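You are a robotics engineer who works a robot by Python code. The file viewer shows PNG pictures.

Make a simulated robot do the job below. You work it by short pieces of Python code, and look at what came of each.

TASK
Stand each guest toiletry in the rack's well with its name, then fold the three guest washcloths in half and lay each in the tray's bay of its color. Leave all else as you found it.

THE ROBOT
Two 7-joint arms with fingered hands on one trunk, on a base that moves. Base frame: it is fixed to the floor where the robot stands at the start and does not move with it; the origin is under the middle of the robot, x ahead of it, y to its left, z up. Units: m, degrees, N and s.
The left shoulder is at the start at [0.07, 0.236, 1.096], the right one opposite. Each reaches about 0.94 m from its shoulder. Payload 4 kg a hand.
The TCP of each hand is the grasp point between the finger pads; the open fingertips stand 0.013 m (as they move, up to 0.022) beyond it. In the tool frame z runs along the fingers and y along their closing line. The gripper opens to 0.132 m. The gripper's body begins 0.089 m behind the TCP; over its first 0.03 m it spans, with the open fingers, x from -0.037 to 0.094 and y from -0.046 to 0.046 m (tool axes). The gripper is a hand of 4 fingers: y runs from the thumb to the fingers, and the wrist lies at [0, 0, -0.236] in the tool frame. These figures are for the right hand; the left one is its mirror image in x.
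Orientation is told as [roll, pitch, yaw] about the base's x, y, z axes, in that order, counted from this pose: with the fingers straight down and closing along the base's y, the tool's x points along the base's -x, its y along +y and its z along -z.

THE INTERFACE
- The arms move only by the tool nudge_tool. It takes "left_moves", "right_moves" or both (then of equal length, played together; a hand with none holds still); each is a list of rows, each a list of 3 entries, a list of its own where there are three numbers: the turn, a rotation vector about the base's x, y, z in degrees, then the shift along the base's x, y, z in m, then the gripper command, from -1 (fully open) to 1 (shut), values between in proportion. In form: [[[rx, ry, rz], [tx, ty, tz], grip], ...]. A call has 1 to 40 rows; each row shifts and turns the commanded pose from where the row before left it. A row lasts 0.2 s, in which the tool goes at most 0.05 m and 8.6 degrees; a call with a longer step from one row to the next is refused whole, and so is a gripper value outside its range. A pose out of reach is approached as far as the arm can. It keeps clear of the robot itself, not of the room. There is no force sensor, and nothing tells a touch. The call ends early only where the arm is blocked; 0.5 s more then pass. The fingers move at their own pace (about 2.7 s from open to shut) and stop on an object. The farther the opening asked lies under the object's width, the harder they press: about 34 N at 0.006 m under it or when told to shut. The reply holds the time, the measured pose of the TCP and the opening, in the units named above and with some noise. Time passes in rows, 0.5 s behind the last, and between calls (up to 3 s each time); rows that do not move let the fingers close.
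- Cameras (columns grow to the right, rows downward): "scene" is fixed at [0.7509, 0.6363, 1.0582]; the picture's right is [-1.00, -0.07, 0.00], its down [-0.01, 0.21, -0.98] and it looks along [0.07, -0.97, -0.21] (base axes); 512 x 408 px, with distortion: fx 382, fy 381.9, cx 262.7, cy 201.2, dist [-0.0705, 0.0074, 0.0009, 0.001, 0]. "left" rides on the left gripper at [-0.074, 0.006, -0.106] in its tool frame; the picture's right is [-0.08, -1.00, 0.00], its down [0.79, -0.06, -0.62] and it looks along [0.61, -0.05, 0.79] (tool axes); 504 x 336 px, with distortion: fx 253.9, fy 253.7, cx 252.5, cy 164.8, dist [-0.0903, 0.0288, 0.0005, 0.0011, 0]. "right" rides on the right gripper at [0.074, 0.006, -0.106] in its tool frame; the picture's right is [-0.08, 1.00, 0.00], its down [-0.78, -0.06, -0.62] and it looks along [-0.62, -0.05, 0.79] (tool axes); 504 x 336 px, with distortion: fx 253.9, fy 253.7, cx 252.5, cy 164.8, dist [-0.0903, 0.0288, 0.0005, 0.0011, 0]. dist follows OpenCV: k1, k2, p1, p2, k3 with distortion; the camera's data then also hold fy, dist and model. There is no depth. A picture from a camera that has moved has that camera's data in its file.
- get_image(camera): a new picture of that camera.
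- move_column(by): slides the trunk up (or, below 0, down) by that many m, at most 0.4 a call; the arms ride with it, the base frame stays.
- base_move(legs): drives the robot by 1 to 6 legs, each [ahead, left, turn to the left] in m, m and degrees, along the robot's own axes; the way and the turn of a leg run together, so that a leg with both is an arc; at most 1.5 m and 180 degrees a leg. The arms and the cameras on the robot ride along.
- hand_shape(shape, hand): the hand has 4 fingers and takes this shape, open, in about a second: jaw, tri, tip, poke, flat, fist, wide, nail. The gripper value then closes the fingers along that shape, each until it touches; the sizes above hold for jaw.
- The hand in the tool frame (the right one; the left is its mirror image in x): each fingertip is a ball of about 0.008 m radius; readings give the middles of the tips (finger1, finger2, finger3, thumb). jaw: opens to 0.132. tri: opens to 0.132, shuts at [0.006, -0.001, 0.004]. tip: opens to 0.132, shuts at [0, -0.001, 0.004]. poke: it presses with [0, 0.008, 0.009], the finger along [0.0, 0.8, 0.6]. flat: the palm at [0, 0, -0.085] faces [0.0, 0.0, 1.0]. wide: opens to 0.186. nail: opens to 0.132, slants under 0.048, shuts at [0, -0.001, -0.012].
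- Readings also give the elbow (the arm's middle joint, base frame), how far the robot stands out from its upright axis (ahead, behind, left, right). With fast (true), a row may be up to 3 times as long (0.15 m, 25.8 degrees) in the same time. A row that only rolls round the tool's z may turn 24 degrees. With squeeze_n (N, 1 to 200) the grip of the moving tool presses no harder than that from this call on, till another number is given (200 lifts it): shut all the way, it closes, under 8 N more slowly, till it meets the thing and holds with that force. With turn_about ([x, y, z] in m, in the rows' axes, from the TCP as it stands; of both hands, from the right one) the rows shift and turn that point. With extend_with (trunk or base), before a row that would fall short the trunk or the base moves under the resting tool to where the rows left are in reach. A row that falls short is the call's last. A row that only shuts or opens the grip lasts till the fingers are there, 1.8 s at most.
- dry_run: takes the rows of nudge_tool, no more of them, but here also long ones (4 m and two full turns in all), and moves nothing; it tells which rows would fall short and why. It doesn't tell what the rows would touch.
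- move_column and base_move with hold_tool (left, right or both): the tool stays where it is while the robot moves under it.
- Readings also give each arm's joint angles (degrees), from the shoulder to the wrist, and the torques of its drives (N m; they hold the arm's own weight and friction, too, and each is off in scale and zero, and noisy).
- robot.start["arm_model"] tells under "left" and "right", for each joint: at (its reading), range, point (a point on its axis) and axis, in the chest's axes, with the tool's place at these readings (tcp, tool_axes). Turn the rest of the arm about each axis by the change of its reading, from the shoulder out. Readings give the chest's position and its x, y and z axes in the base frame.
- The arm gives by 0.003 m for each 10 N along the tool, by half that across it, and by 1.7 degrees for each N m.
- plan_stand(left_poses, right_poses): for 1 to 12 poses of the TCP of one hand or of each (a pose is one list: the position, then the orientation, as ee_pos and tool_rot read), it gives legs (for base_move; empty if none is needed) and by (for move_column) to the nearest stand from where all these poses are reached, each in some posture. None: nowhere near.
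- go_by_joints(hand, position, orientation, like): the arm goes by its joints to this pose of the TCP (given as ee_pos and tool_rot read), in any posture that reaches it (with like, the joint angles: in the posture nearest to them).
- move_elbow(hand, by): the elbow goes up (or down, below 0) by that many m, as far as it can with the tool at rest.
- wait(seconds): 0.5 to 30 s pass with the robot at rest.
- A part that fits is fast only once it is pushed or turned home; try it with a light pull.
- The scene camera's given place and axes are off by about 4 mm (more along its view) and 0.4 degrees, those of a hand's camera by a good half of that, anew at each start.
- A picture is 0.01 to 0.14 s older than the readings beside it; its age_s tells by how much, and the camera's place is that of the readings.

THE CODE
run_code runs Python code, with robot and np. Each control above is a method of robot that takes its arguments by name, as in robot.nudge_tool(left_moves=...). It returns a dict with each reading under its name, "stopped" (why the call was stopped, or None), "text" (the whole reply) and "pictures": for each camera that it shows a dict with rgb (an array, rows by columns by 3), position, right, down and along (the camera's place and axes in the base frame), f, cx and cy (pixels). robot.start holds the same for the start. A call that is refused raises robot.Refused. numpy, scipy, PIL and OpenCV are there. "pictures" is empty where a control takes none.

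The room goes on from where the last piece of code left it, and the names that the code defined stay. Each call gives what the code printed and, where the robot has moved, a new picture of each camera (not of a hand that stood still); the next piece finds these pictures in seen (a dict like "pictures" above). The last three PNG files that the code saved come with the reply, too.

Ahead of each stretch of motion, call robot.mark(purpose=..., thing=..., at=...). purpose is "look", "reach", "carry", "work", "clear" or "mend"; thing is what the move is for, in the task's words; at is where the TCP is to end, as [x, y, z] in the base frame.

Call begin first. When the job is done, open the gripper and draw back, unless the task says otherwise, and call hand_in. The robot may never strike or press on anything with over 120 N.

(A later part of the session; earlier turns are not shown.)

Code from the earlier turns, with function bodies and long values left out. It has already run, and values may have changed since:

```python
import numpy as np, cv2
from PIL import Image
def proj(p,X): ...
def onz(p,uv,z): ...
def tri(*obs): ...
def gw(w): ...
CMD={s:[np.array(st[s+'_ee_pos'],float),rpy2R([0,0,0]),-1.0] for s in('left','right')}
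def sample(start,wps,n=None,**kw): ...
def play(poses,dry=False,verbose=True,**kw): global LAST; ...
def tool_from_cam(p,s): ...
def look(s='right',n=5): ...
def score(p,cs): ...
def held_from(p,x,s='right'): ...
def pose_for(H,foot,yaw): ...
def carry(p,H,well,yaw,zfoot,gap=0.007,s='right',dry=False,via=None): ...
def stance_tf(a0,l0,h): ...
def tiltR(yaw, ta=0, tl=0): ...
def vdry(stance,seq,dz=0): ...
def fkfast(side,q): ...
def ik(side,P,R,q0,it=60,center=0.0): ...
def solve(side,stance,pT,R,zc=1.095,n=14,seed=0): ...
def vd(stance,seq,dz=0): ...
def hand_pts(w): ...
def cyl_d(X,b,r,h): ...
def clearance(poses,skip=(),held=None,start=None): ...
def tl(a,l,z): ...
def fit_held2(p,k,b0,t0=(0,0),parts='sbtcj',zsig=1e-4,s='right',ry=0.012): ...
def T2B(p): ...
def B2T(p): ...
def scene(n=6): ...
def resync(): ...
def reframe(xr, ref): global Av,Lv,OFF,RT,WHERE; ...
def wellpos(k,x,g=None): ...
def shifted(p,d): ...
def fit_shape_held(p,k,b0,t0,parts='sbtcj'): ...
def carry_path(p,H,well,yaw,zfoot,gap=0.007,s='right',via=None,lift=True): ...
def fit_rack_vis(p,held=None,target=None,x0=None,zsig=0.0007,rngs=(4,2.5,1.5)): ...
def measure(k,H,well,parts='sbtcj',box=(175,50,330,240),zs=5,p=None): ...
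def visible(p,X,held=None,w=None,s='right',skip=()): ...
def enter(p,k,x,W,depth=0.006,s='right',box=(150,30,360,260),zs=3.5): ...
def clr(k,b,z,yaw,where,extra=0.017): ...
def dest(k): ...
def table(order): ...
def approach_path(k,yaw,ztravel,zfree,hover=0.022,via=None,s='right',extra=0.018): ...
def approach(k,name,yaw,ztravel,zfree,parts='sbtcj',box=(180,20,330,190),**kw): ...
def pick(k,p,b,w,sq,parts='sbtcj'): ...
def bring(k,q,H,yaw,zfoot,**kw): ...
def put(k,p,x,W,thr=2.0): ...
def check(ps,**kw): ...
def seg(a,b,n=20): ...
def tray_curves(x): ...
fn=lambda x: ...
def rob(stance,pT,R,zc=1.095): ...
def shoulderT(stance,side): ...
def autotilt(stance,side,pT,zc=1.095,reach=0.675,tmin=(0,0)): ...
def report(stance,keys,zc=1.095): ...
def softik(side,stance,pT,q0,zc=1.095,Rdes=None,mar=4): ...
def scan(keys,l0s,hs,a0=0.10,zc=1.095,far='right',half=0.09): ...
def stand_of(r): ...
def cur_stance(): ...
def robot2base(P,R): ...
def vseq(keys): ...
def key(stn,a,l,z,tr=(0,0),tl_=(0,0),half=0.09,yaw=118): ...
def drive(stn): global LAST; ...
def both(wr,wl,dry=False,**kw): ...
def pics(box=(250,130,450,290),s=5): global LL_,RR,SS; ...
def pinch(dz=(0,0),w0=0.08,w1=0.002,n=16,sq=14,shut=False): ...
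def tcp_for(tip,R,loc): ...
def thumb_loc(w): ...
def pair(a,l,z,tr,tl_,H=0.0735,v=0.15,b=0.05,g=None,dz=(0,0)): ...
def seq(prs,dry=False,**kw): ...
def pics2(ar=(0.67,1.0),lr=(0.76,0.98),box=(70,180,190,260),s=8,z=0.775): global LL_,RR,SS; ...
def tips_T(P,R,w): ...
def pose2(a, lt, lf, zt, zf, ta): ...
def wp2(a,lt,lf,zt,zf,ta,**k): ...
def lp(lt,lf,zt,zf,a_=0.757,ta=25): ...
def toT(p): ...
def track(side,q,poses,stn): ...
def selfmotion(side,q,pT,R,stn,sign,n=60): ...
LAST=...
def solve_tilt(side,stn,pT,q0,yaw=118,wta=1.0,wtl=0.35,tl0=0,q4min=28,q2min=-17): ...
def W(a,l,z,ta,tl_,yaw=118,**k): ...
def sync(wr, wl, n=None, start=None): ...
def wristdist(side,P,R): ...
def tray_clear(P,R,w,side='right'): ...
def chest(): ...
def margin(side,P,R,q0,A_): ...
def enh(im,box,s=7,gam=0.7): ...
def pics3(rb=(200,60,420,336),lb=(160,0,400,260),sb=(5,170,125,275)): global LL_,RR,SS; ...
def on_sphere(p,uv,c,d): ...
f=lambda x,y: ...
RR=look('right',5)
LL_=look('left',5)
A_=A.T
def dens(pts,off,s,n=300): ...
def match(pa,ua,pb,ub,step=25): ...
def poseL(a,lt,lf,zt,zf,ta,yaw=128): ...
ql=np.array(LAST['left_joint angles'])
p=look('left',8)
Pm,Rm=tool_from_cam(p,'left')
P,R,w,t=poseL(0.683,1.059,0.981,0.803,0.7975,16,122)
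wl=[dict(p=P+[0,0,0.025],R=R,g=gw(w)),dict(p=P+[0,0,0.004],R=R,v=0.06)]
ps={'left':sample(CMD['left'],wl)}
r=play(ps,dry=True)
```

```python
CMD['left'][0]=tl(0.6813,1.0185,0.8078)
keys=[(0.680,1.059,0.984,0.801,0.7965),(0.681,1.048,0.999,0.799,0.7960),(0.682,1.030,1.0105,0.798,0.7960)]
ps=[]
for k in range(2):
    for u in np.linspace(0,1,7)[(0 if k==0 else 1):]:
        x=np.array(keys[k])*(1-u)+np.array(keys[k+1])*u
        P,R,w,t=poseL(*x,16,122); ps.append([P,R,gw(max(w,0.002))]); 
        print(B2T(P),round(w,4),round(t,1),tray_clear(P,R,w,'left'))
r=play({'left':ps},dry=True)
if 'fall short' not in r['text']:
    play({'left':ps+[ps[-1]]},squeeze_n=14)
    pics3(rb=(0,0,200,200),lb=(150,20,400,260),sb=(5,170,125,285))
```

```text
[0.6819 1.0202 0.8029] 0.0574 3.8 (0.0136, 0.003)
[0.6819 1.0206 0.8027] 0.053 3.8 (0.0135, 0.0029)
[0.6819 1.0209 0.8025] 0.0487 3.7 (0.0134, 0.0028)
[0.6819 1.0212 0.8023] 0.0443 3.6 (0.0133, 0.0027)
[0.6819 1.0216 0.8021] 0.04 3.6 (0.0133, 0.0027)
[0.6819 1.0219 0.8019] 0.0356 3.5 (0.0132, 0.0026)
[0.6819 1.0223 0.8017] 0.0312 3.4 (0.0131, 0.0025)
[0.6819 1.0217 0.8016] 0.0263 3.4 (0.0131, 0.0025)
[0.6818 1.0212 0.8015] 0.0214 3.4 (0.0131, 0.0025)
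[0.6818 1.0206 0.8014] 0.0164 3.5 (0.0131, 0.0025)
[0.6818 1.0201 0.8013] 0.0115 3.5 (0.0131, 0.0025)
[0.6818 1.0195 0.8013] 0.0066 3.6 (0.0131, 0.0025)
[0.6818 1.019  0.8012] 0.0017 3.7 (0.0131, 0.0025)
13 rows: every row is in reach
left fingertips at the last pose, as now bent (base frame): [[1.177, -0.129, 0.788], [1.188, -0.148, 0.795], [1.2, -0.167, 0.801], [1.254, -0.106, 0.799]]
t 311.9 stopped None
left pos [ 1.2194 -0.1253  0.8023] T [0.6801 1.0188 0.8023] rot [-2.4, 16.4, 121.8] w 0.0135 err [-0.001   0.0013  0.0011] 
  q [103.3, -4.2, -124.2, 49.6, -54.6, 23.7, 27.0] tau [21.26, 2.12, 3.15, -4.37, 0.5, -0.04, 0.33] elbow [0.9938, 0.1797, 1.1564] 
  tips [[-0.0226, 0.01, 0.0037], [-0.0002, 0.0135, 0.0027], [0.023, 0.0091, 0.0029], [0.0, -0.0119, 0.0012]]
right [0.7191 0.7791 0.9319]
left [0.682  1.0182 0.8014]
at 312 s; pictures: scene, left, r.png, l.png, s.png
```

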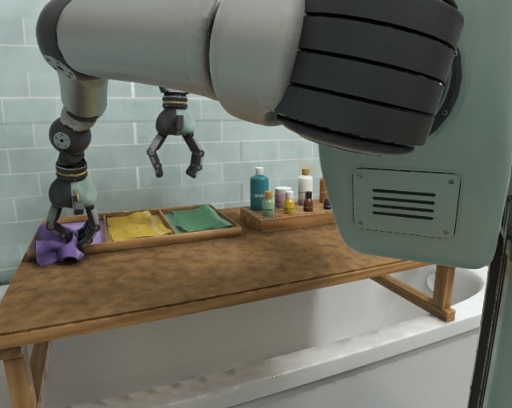

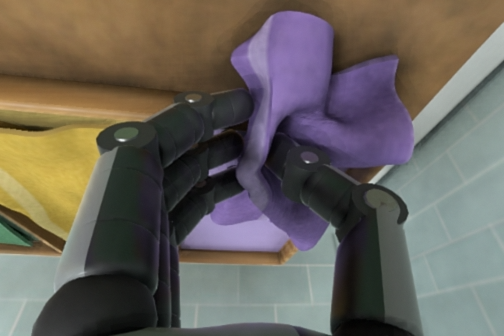

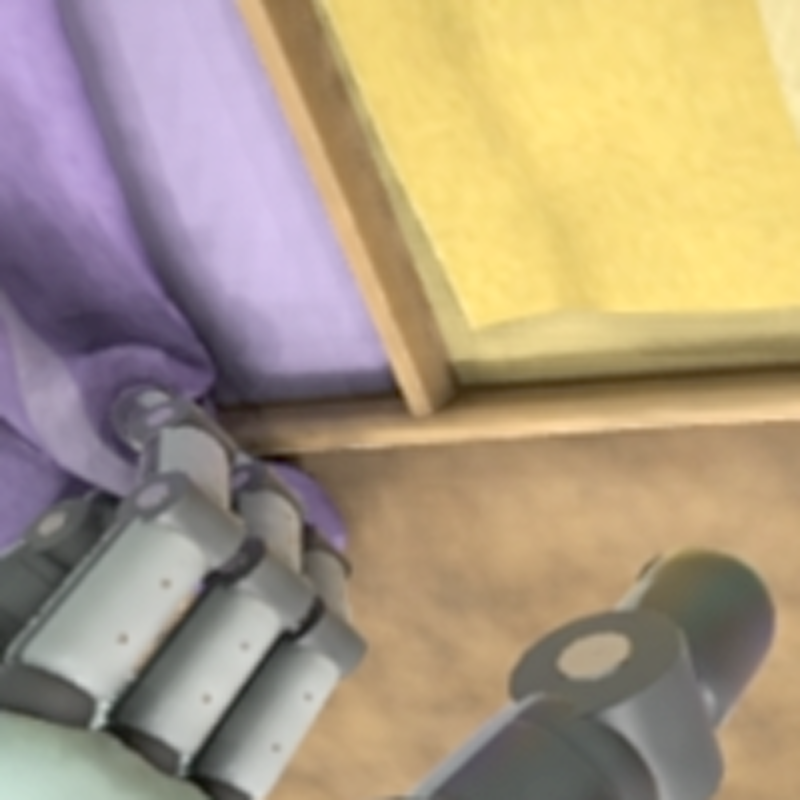

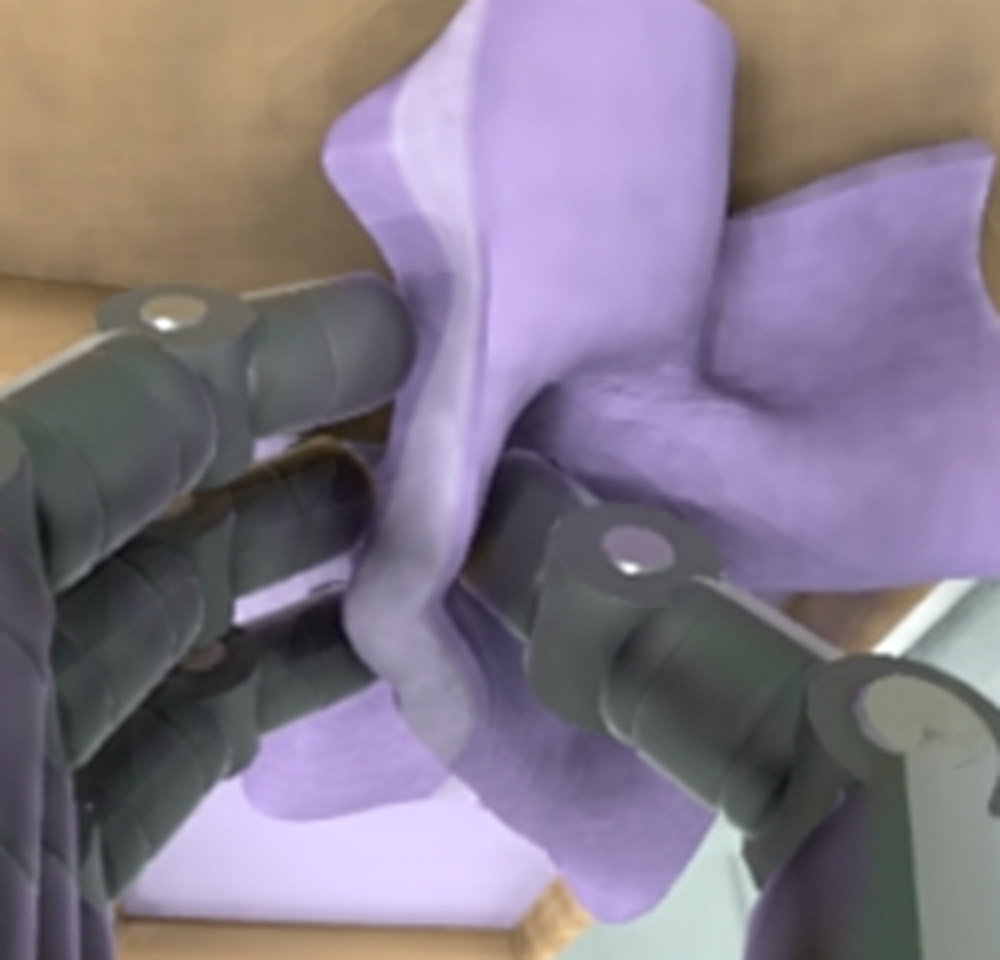

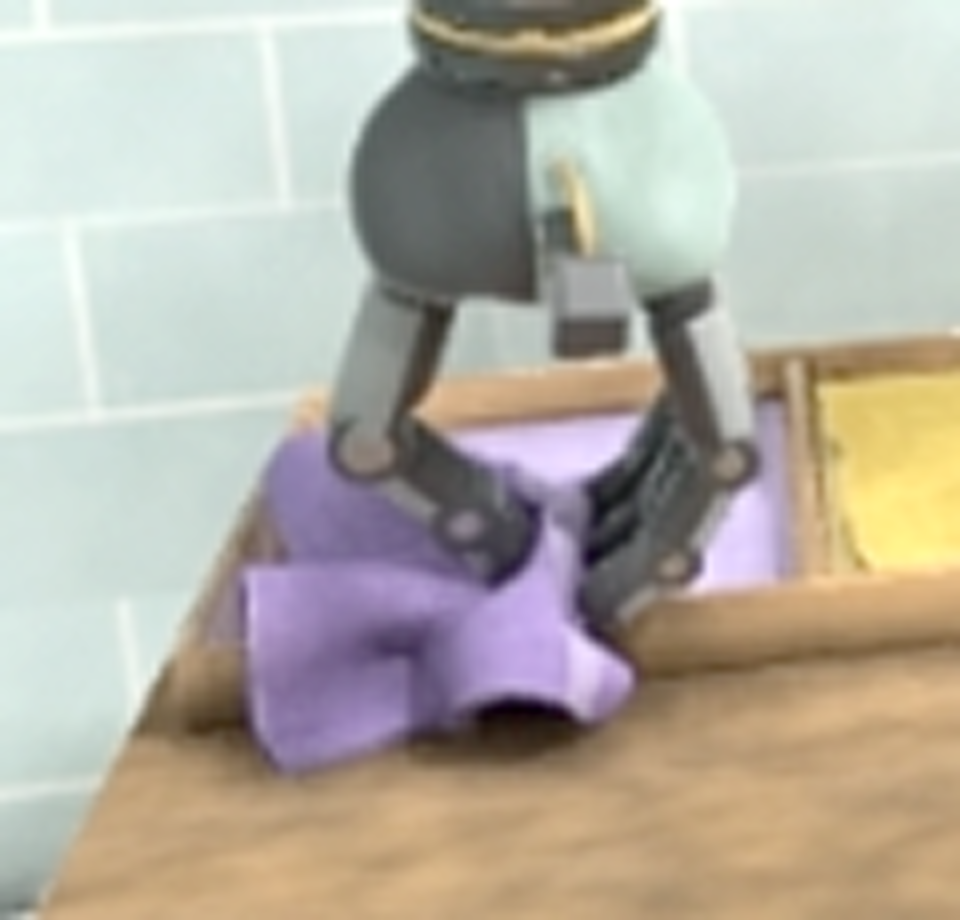

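```python
robot.mark(purpose='mend',thing='purple washcloth',at=[float(x) for x in tl(0.575,1.0,0.955)])
wl=[W(0.682,1.020,0.83,16,4,122,v=0.10),W(0.655,1.02,0.92,16,4,120,v=0.14),W(0.575,1.0,0.955,8,0,118,v=0.14)]
ps={'left':sample(CMD['left'],wl)}
r=play(ps,dry=True)
if 'fall short' not in r['text']:
    play(ps)
    pics3(rb=(0,0,250,336),lb=(100,0,450,336),sb=(0,130,150,300))
    Image.fromarray(enh(RR['rgb'],(0,0,250,336),3)).save('r.png');Image.fromarray(enh(LL_['rgb'],(100,0,450,336),3)).save('l.png');Image.fromarray(enh(SS['rgb'],(0,130,150,300),6)).save('s.png')
```

```text
10 rows: every row is in reach
left fingertips at the last pose, as now bent (base frame): [[1.134, -0.026, 0.949], [1.142, -0.048, 0.951], [1.155, -0.066, 0.955], [1.163, -0.036, 0.954]]
t 315.2 stopped None
left pos [ 1.1527 -0.0412  0.9536] T [0.5746 0.9993 0.9536] rot [0.0, 8.2, 117.9] w 0.0126 err [-0.0008  0.0001 -0.0014] 
  q [122.8, 7.3, -118.4, 70.6, -70.0, 35.3, 24.1] tau [20.78, 2.22, 4.17, -5.92, 0.16, -0.21, 0.23] elbow [0.9823, 0.2573, 1.271] 
  tips [[-0.0226, 0.01, 0.0037], [-0.0004, 0.0137, 0.0053], [0.0228, 0.0079, 0.003], [0.0, -0.0119, 0.0012]]
right [0.7192 0.7793 0.9317]
left [0.5758 1.0006 0.9541]
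at 319 s; pictures: scene, left, r.png, l.png, s.png
```

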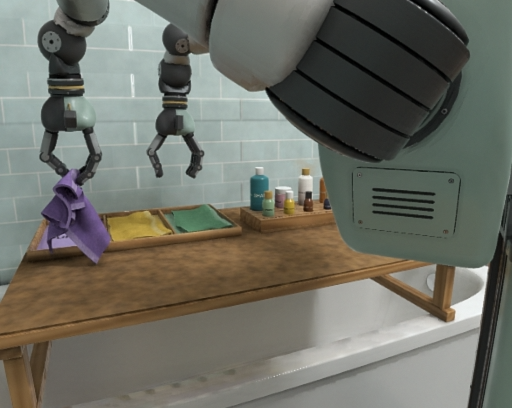

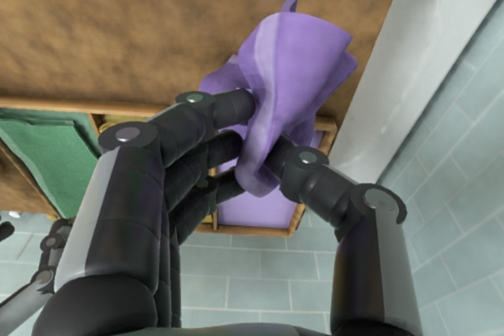

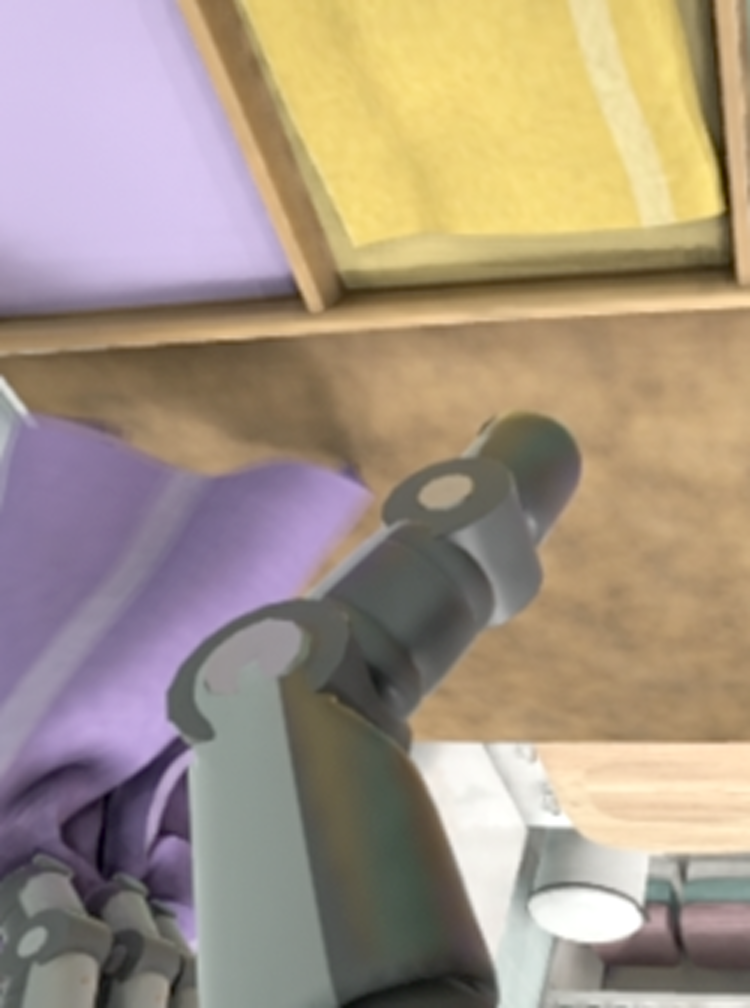

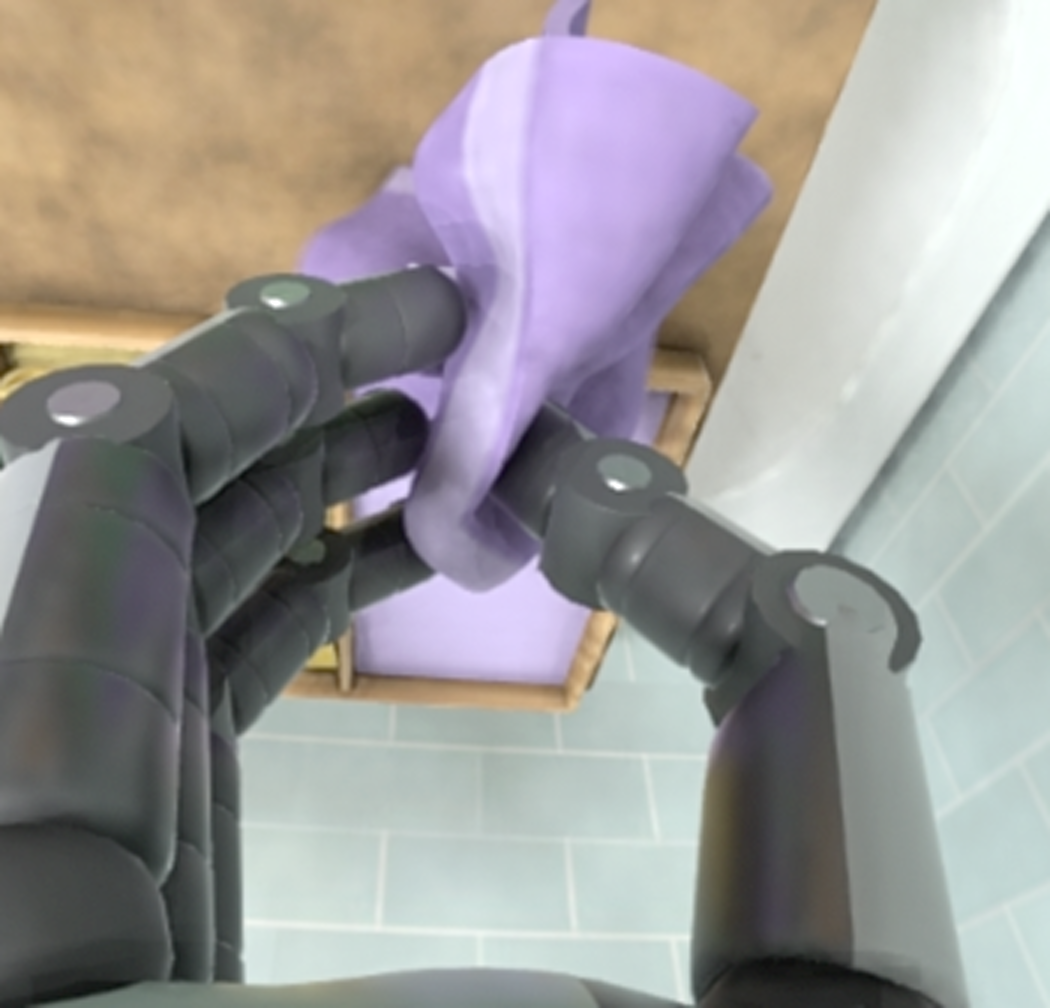

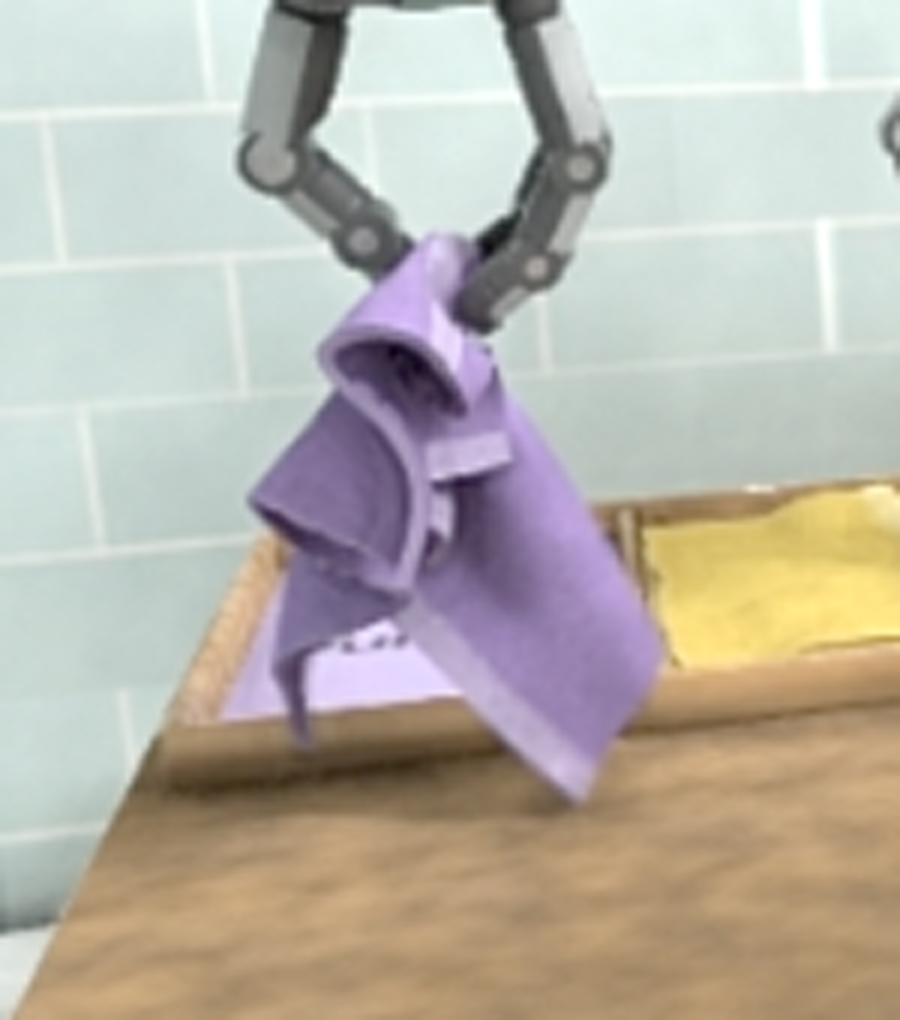

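```python
def t2(*o):
    X,e=tri(*o); return B2T(X).round(3),e
s6=lambda x,y:np.array([x,y])/6+[0,130]-0.42
r3=lambda x,y:np.array([x,y])/3-0.33
print('R far corner',t2((RR,r3(372,492)),(SS,s6(580,802))))
for z in (0.78,0.8,0.82,0.84):
    print(z,'stripe far end',B2T(onz(RR,r3(205,478),z)).round(3),proj(SS,onz(RR,r3(205,478),z)).round(0)*6-[0,780])
    print(z,'L corner',B2T(onz(SS,s6(305,745),z)).round(3),(proj(LL_,onz(SS,s6(305,745),z)).round(0)-[100,0])*3,proj(RR,onz(SS,s6(305,745),z)).round(0)*3)
Image.fromarray(enh(RR['rgb'],(0,120,140,336),5)).save('r.png');Image.fromarray(enh(SS['rgb'],(30,160,125,275),10)).save('s.png')
```

```text
R far corner (array([0.593, 0.974, 0.768]), [array([-0.9,  0.2]), array([1.2, 0.6])])
0.78 stripe far end [0.615 1.041 0.78 ] [372. 780.]
0.78 L corner [0.662 1.067 0.78 ] [606. 330.] [ 93. 390.]
0.8 stripe far end [0.629 1.02  0.8  ] [432. 702.]
0.8 L corner [0.6  1.06 0.8 ] [630. 210.] [159. 531.]
0.82 stripe far end [0.643 0.999 0.82 ] [498. 630.]
0.82 L corner [0.539 1.052 0.82 ] [663.  27.] [219. 657.]
0.84 stripe far end [0.657 0.977 0.84 ] [552. 558.]
0.84 L corner [0.477 1.044 0.84 ] [ 726. -294.] [273. 765.]
at 319 s; pictures: r.png, s.png
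```

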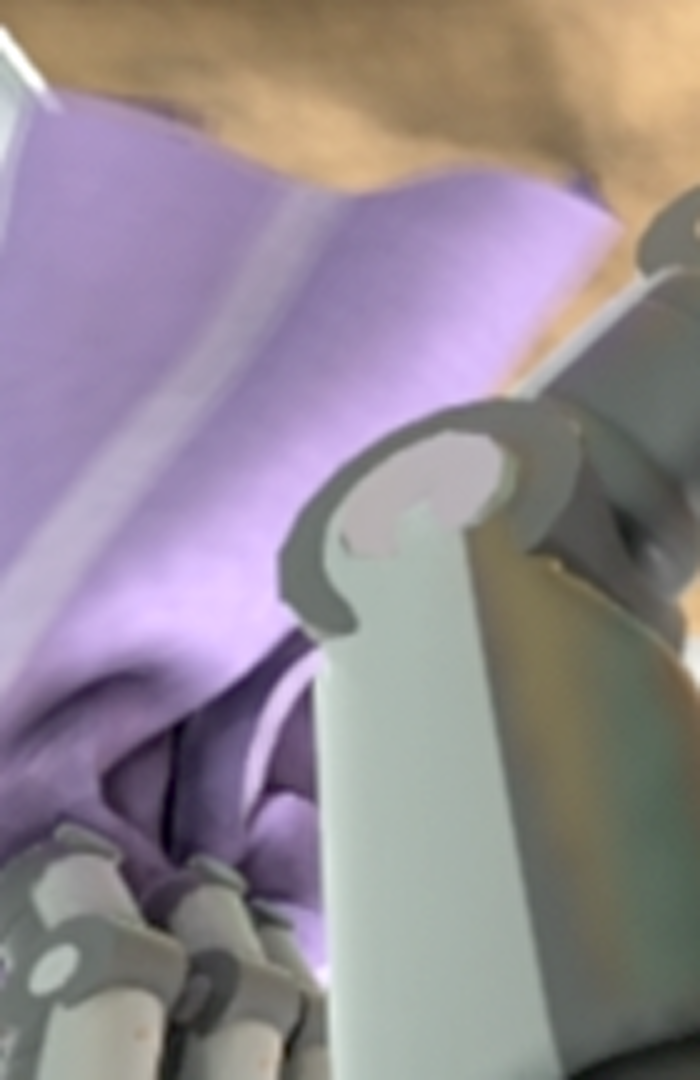

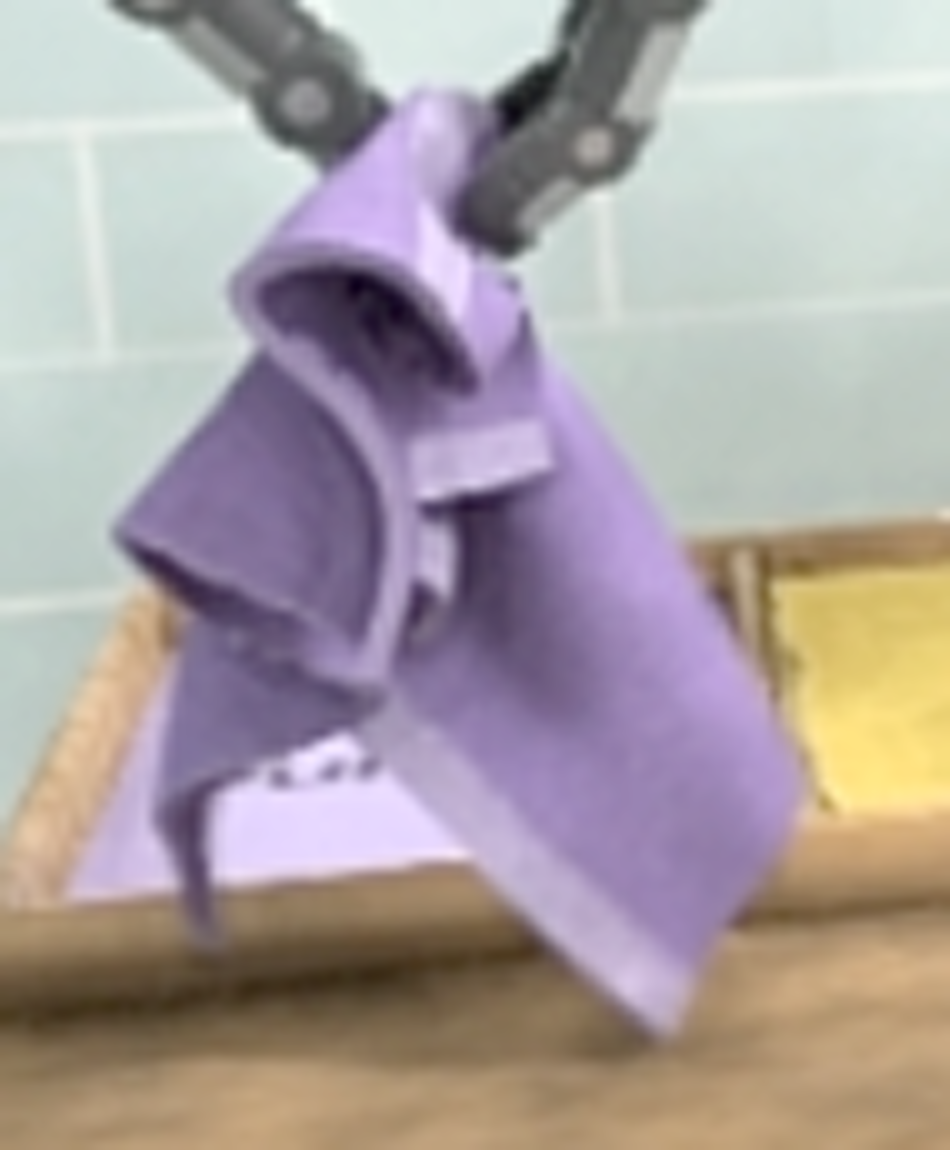

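```python
wl=[W(0.605,0.978,0.966,11,0,v=0.12),W(0.620,0.950,0.957,12,0,v=0.12),W(0.575,0.945,0.915,8,0,v=0.13),W(0.505,0.945,0.872,3,0,v=0.13),W(0.452,0.945,0.85,0,0,v=0.12)]
wr=[W(0.72,0.781,0.93,0,2,v=0.2),W(0.719,0.783,0.93,0,2,v=0.2),W(0.712,0.795,0.928,0,2,v=0.2),W(0.668,0.865,0.918,0,4,v=0.2,g=gw(0.07)),W(0.603,0.935,0.895,0,5,v=0.2)]
ps=sync(wr,wl)
for a,b in zip(ps['right'],ps['left']): print(B2T(a[0]),B2T(b[0]),round(np.linalg.norm(a[0]-b[0]),3))
r=play(ps,dry=True)
qr_=np.array(LAST['right_joint angles'])
for k in (-1,-3,-5): print(margin('right',ps['right'][k][0],ps['right'][k][1],qr_,A_))
```

```text
[0.72   0.7803 0.93  ] [0.5829 0.9942 0.9579] 0.256
[0.7199 0.7809 0.93  ] [0.5991 0.9814 0.963 ] 0.236
[0.7195 0.782  0.93  ] [0.6128 0.9634 0.9613] 0.213
[0.7171 0.7862 0.9295] [0.6074 0.9496 0.946 ] 0.198
[0.7139 0.7917 0.9286] [0.5896 0.9467 0.9289] 0.199
[0.7072 0.8026 0.9269] [0.5703 0.9454 0.9133] 0.198
[0.6961 0.8203 0.9244] [0.5497 0.945  0.8994] 0.194
[0.6827 0.8415 0.9213] [0.5285 0.945  0.8864] 0.189
[0.6663 0.8649 0.9169] [0.5069 0.945  0.8743] 0.183
[0.6448 0.89   0.9098] [0.4862 0.945  0.8643] 0.174
[0.6225 0.914  0.9019] [0.4679 0.945  0.8566] 0.164
[0.6085 0.9291 0.8969] [0.4565 0.945  0.8519] 0.159
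[0.603 0.935 0.895] [0.452 0.945 0.85 ] 0.158
13 rows: every row is in reach
left fingertips at the last pose, as now bent (base frame): [[1.028, 0.057, 0.847], [1.035, 0.035, 0.845], [1.05, 0.017, 0.847], [1.057, 0.047, 0.849]]
right fingertips at the last pose, as now bent (base frame): [[1.088, -0.134, 0.887], [1.077, -0.114, 0.887], [1.066, -0.094, 0.887], [1.144, -0.078, 0.895]]
(array([ 120.,    6., -122.,   75.,  -64.,   34.,  -70.]), 0.0)
(array([ 121.,   10., -123.,   77.,  -65.,   34.,  -72.]), 0.0)
(array([ 124.,   16., -127.,   80.,  -66.,   36.,  -78.]), 0.0)
at 319 s; pictures: scene
```

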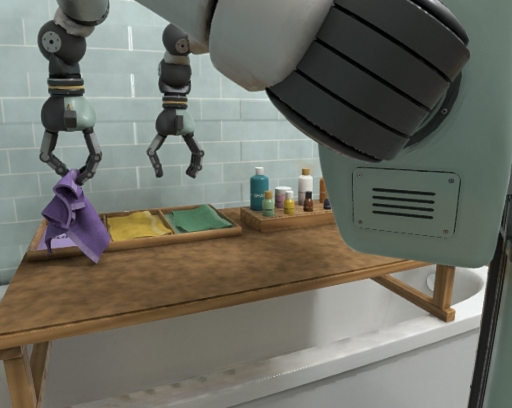

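```python
robot.mark(purpose='mend',thing='purple washcloth',at=[float(x) for x in tl(0.452,0.945,0.85)])
play(ps)
pics3()
Image.fromarray(enh(RR['rgb'],(60,0,460,336),3)).save('r.png');Image.fromarray(enh(LL_['rgb'],(100,0,450,336),3)).save('l.png');Image.fromarray(enh(SS['rgb'],(20,170,190,330),6)).save('s.png')
```

```text
t 323.0 stopped None
right pos [ 1.1083 -0.0945  0.8956] T [0.6008 0.9351 0.8956] rot [-5.0, -0.3, 118.1] w 0.069 err [-0.0009  0.002   0.0006] 
  q [117.6, 7.3, -117.5, 74.4, -69.0, 31.2, -72.0] tau [21.85, 3.44, 5.27, -4.21, 0.33, -0.09, 0.05] elbow [0.8113, -0.2159, 1.2438] 
  tips [[0.0231, 0.0414, 0.0052], [0.0001, 0.0415, 0.0048], [-0.0227, 0.0419, 0.0045], [0.0002, -0.0439, 0.0042]]
left pos [1.0458 0.0403 0.8507] T [0.4524 0.9432 0.8507] rot [0.0, 0.2, 118.1] w 0.0123 err [-0.0014 -0.0012  0.0007] 
  q [117.9, 18.9, -114.9, 103.1, -68.9, 21.9, 42.4] tau [18.92, 1.55, 5.79, -3.98, 0.0, -0.22, 0.28] elbow [1.0126, 0.3196, 1.2417] 
  tips [[-0.0224, 0.0087, 0.0037], [-0.0004, 0.0137, 0.0053], [0.0235, 0.0074, 0.0033], [0.0, -0.0119, 0.0012]]
right [0.6015 0.9346 0.8953]
left [0.4552 0.9423 0.849 ]
at 323 s; pictures: scene, right, left, r.png, l.png, s.png
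```

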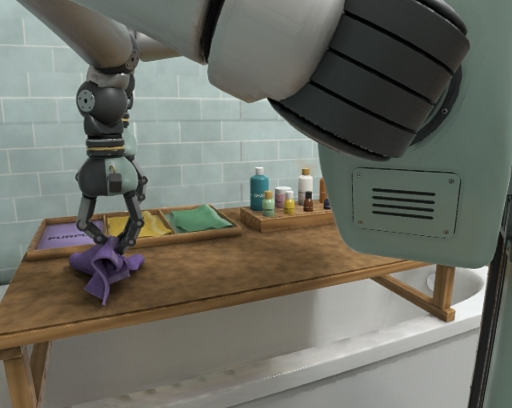

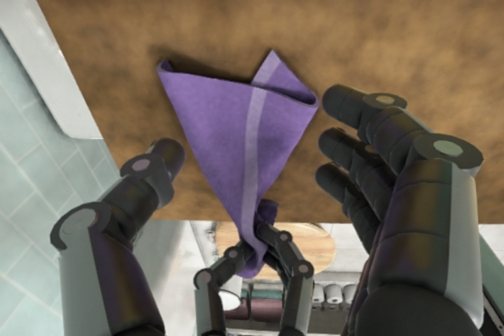

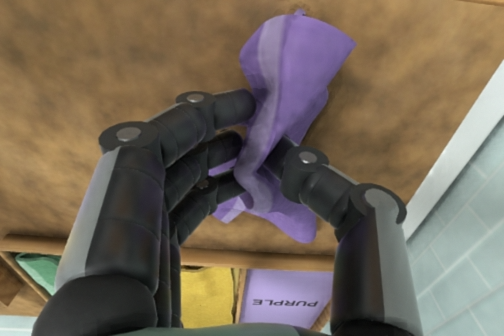

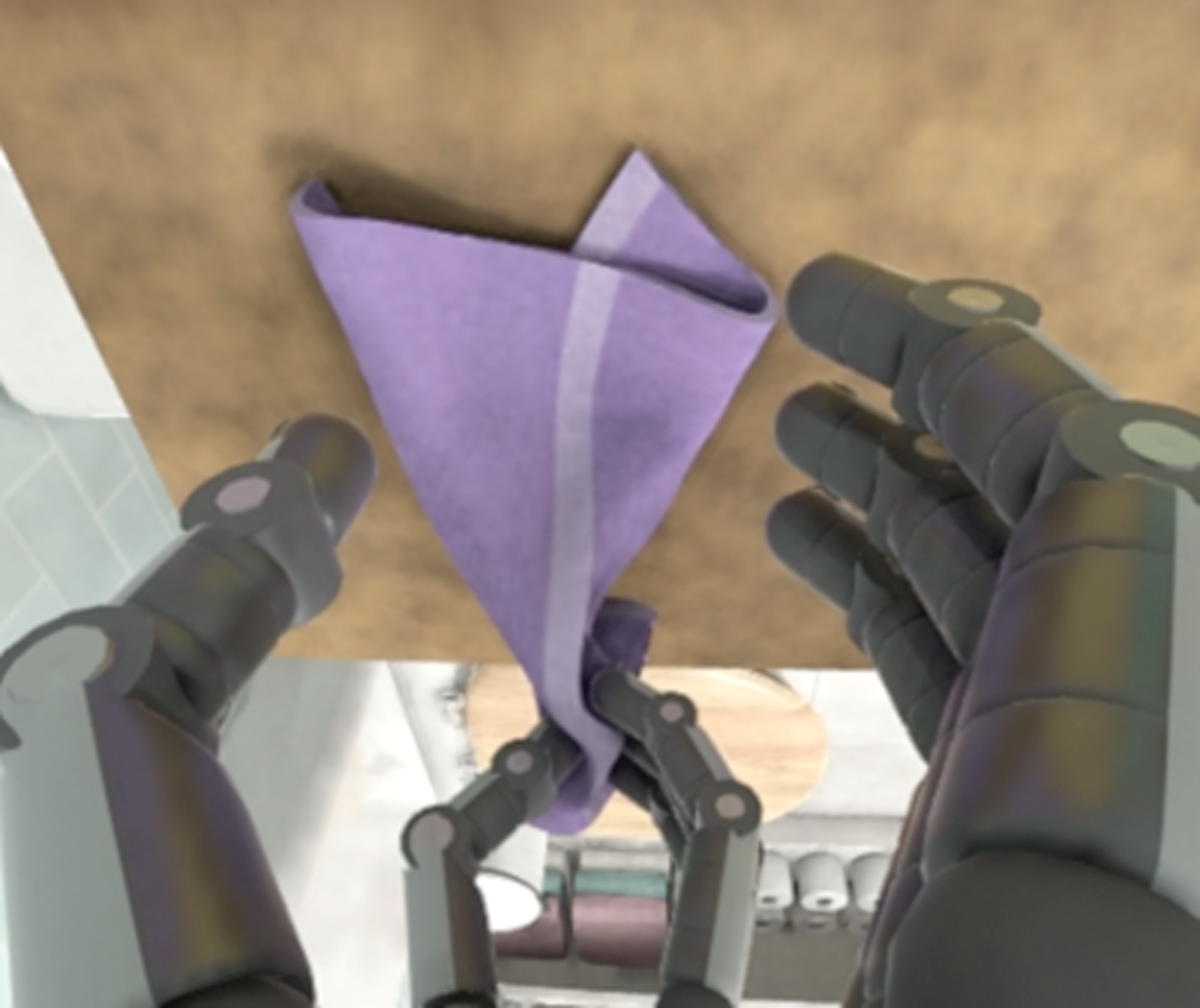

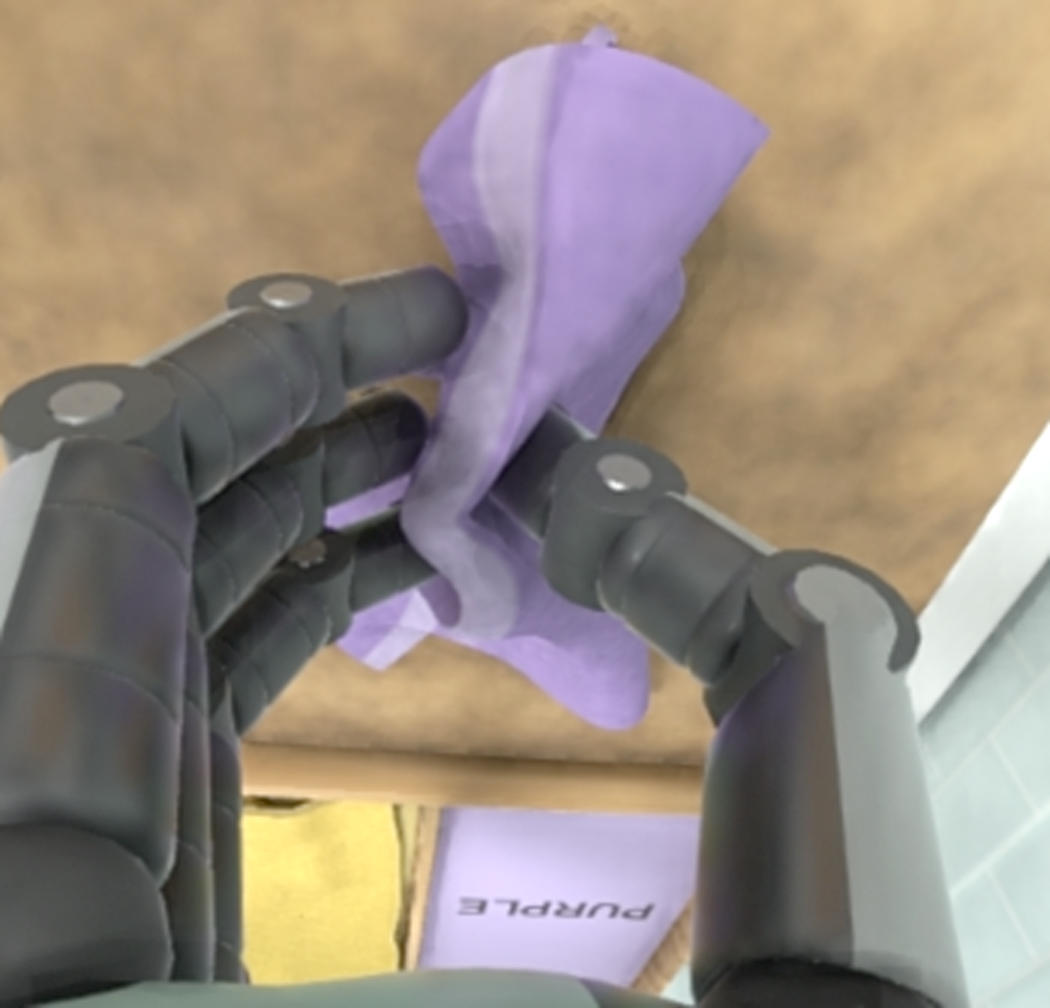

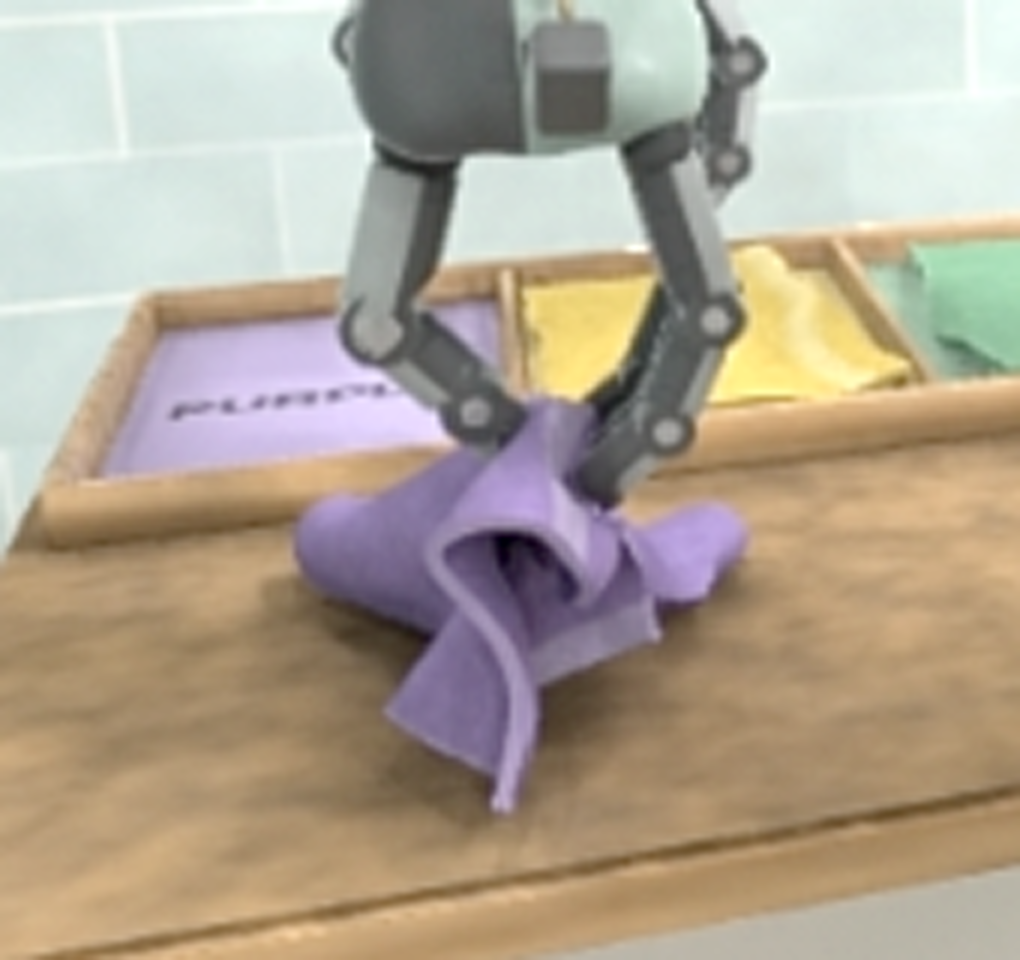

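```python
R25,L25,S25=RR,LL_,SS
r3=lambda x,y:np.array([x,y])/3+[60,0]-0.33
l3=lambda x,y:np.array([x,y])/3+[100,0]-0.33
s6=lambda x,y:np.array([x,y])/6+[20,170]-0.42
print('R corner',t2((RR,r3(638,150)),(LL_,l3(378,668))))
print('L lobe',t2((RR,r3(300,203)),(LL_,l3(625,727))),t2((RR,r3(292,205)),(SS,s6(297,540))))
print('R lobe',t2((RR,r3(778,305)),(SS,s6(747,532))))
print('near L corner',t2((LL_,l3(600,27)),(SS,s6(502,808))))
print('near R corner',t2((RR,r3(655,612)),(SS,s6(660,638))))
print('near mid',t2((LL_,l3(520,52)),(SS,s6(560,530))))
Image.fromarray(enh(LL_['rgb'],(190,150,330,260),8)).save('l.png');Image.fromarray(enh(RR['rgb'],(140,30,340,290),4)).save('r.png');Image.fromarray(enh(SS['rgb'],(60,225,155,315),11)).save('s.png')
```

```text
R corner (array([0.618, 0.925, 0.765]), [array([0.9, 0. ]), array([1.3, 0.1])])
L lobe (array([0.617, 1.019, 0.789]), [array([ 1.5, -0.4]), array([1.9, 0.7])]) (array([0.613, 1.028, 0.779]), [array([ 0., -0.]), array([-0.1, -0. ])])
R lobe (array([0.572, 0.883, 0.774]), [array([0.2, 0. ]), array([-0.5,  0.1])])
near L corner (array([0.397, 0.967, 0.771]), [array([0.3, 0.1]), array([0.7, 0.1])])
near R corner (array([0.451, 0.922, 0.791]), [array([0.6, 0. ]), array([-0.8,  0.1])])
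near mid (array([0.394, 0.945, 0.848]), [array([0.3, 0. ]), array([ 1.2, -0. ])])
at 323 s; pictures: l.png, r.png, s.png
```

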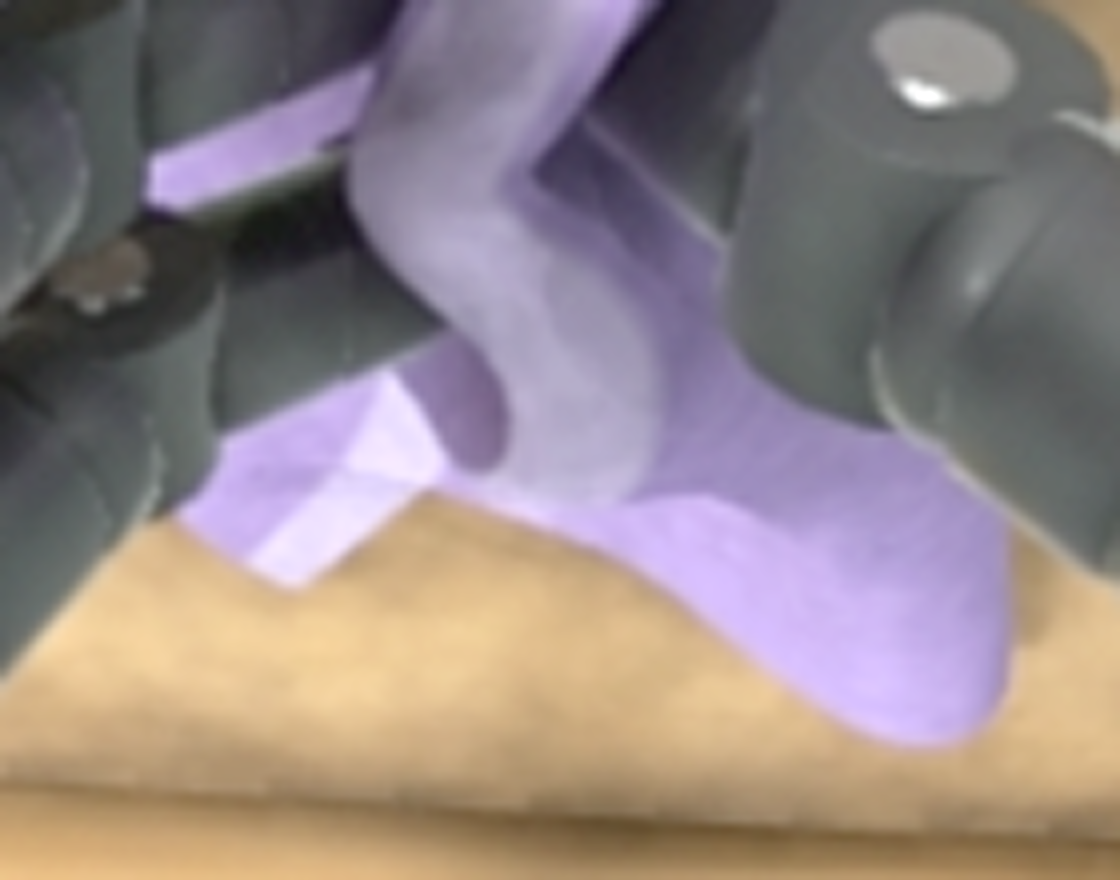

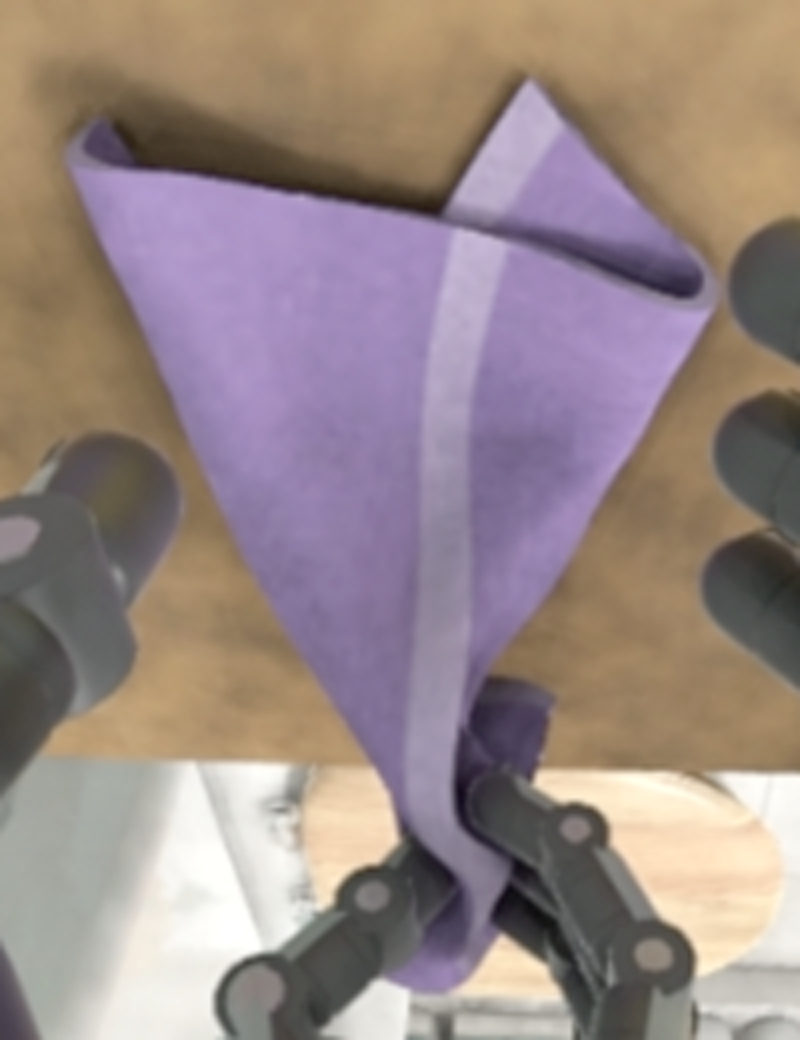

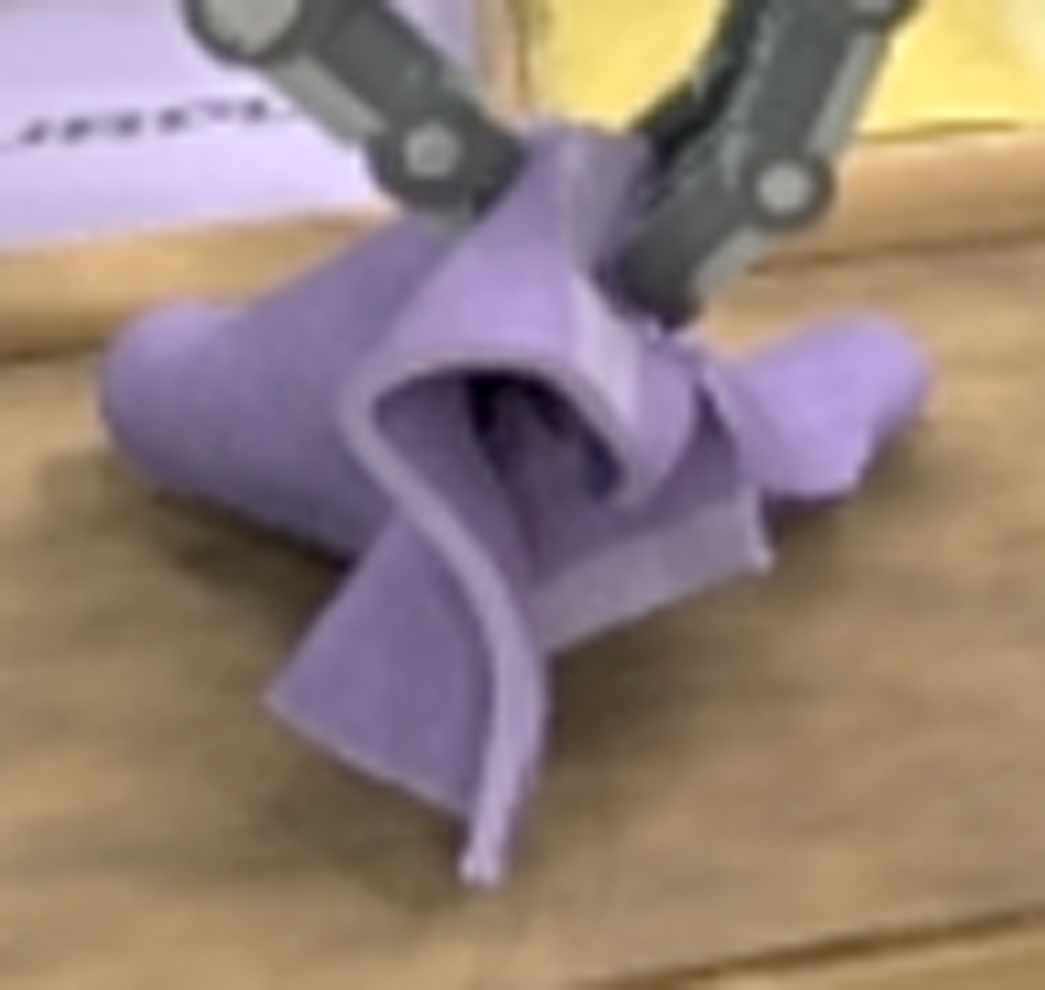

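```python
robot.mark(purpose='mend',thing='purple washcloth',at=[float(x) for x in tl(0.468,0.85,0.792)])
wl=[W(0.458,0.915,0.832,0,0,v=0.10),W(0.464,0.878,0.807,0,0,v=0.10),W(0.468,0.85,0.792,0,0,v=0.08)]
wr=[W(0.605,0.94,0.897,0,5,v=0.1),W(0.608,0.945,0.90,0,5,v=0.1),W(0.61,0.95,0.90,0,5,v=0.1)]
ps=sync(wr,wl)
# open, then rise
Pl,Rl,_=ps['left'][-1]
for w_ in (0.015,0.028,0.04): ps['left'].append([Pl,Rl,gw(w_)])
ps['left']+=sample([Pl,Rl,gw(0.04)],[W(0.467,0.853,0.84,0,0,v=0.15,g=gw(0.06)),W(0.455,0.93,0.89,0,0,v=0.2)])
r=play(ps,dry=True)
if 'fall short' not in r['text']:
    play(ps)
    pics3()
    Image.fromarray(enh(RR['rgb'],(60,0,460,336),3)).save('r.png');Image.fromarray(enh(LL_['rgb'],(50,0,450,336),3)).save('l.png');Image.fromarray(enh(SS['rgb'],(50,200,220,330),7)).save('s.png')
```

```text
17 rows: every row is in reach
left fingertips at the last pose, as now bent (base frame): [[1.017, 0.048, 0.887], [1.023, 0.025, 0.885], [1.039, 0.008, 0.887], [1.045, 0.037, 0.889]]
right fingertips at the last pose, as now bent (base frame): [[1.1, -0.135, 0.892], [1.09, -0.115, 0.892], [1.079, -0.094, 0.892], [1.165, -0.074, 0.9]]
t 327.4 stopped None
right pos [ 1.125  -0.094   0.8998] T [0.6082 0.9501 0.8998] rot [-5.0, -0.2, 118.1] w 0.069 err [-0.0008  0.0016 -0.0002] 
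  q [117.3, 4.0, -119.1, 68.3, -69.3, 33.9, -74.7] tau [23.01, 3.29, 4.74, -4.81, 0.22, -0.01, 0.03] elbow [0.8186, -0.1972, 1.2391] 
  tips [[0.0231, 0.0414, 0.0052], [0.0001, 0.0415, 0.0048], [-0.0227, 0.0419, 0.0045], [0.0002, -0.0439, 0.0042]]
left pos [1.0357 0.0319 0.8902] T [0.4551 0.9303 0.8902] rot [0.1, 0.2, 118.0] w 0.0599 err [0.0004 0.0001 0.0002] 
  q [121.2, 18.0, -111.8, 102.6, -72.0, 26.1, 43.0] tau [18.52, 1.53, 5.7, -4.96, -0.14, -0.13, 0.32] elbow [1.0043, 0.3205, 1.2618] 
  tips [[-0.0228, 0.0383, 0.005], [-0.0005, 0.0379, 0.0047], [0.0231, 0.0378, 0.0046], [-0.0001, -0.0404, 0.0039]]
right [0.6091 0.9494 0.9   ]
left [0.4583 0.93   0.8893]
at 327 s; pictures: scene, right, left, r.png, l.png, s.png
```

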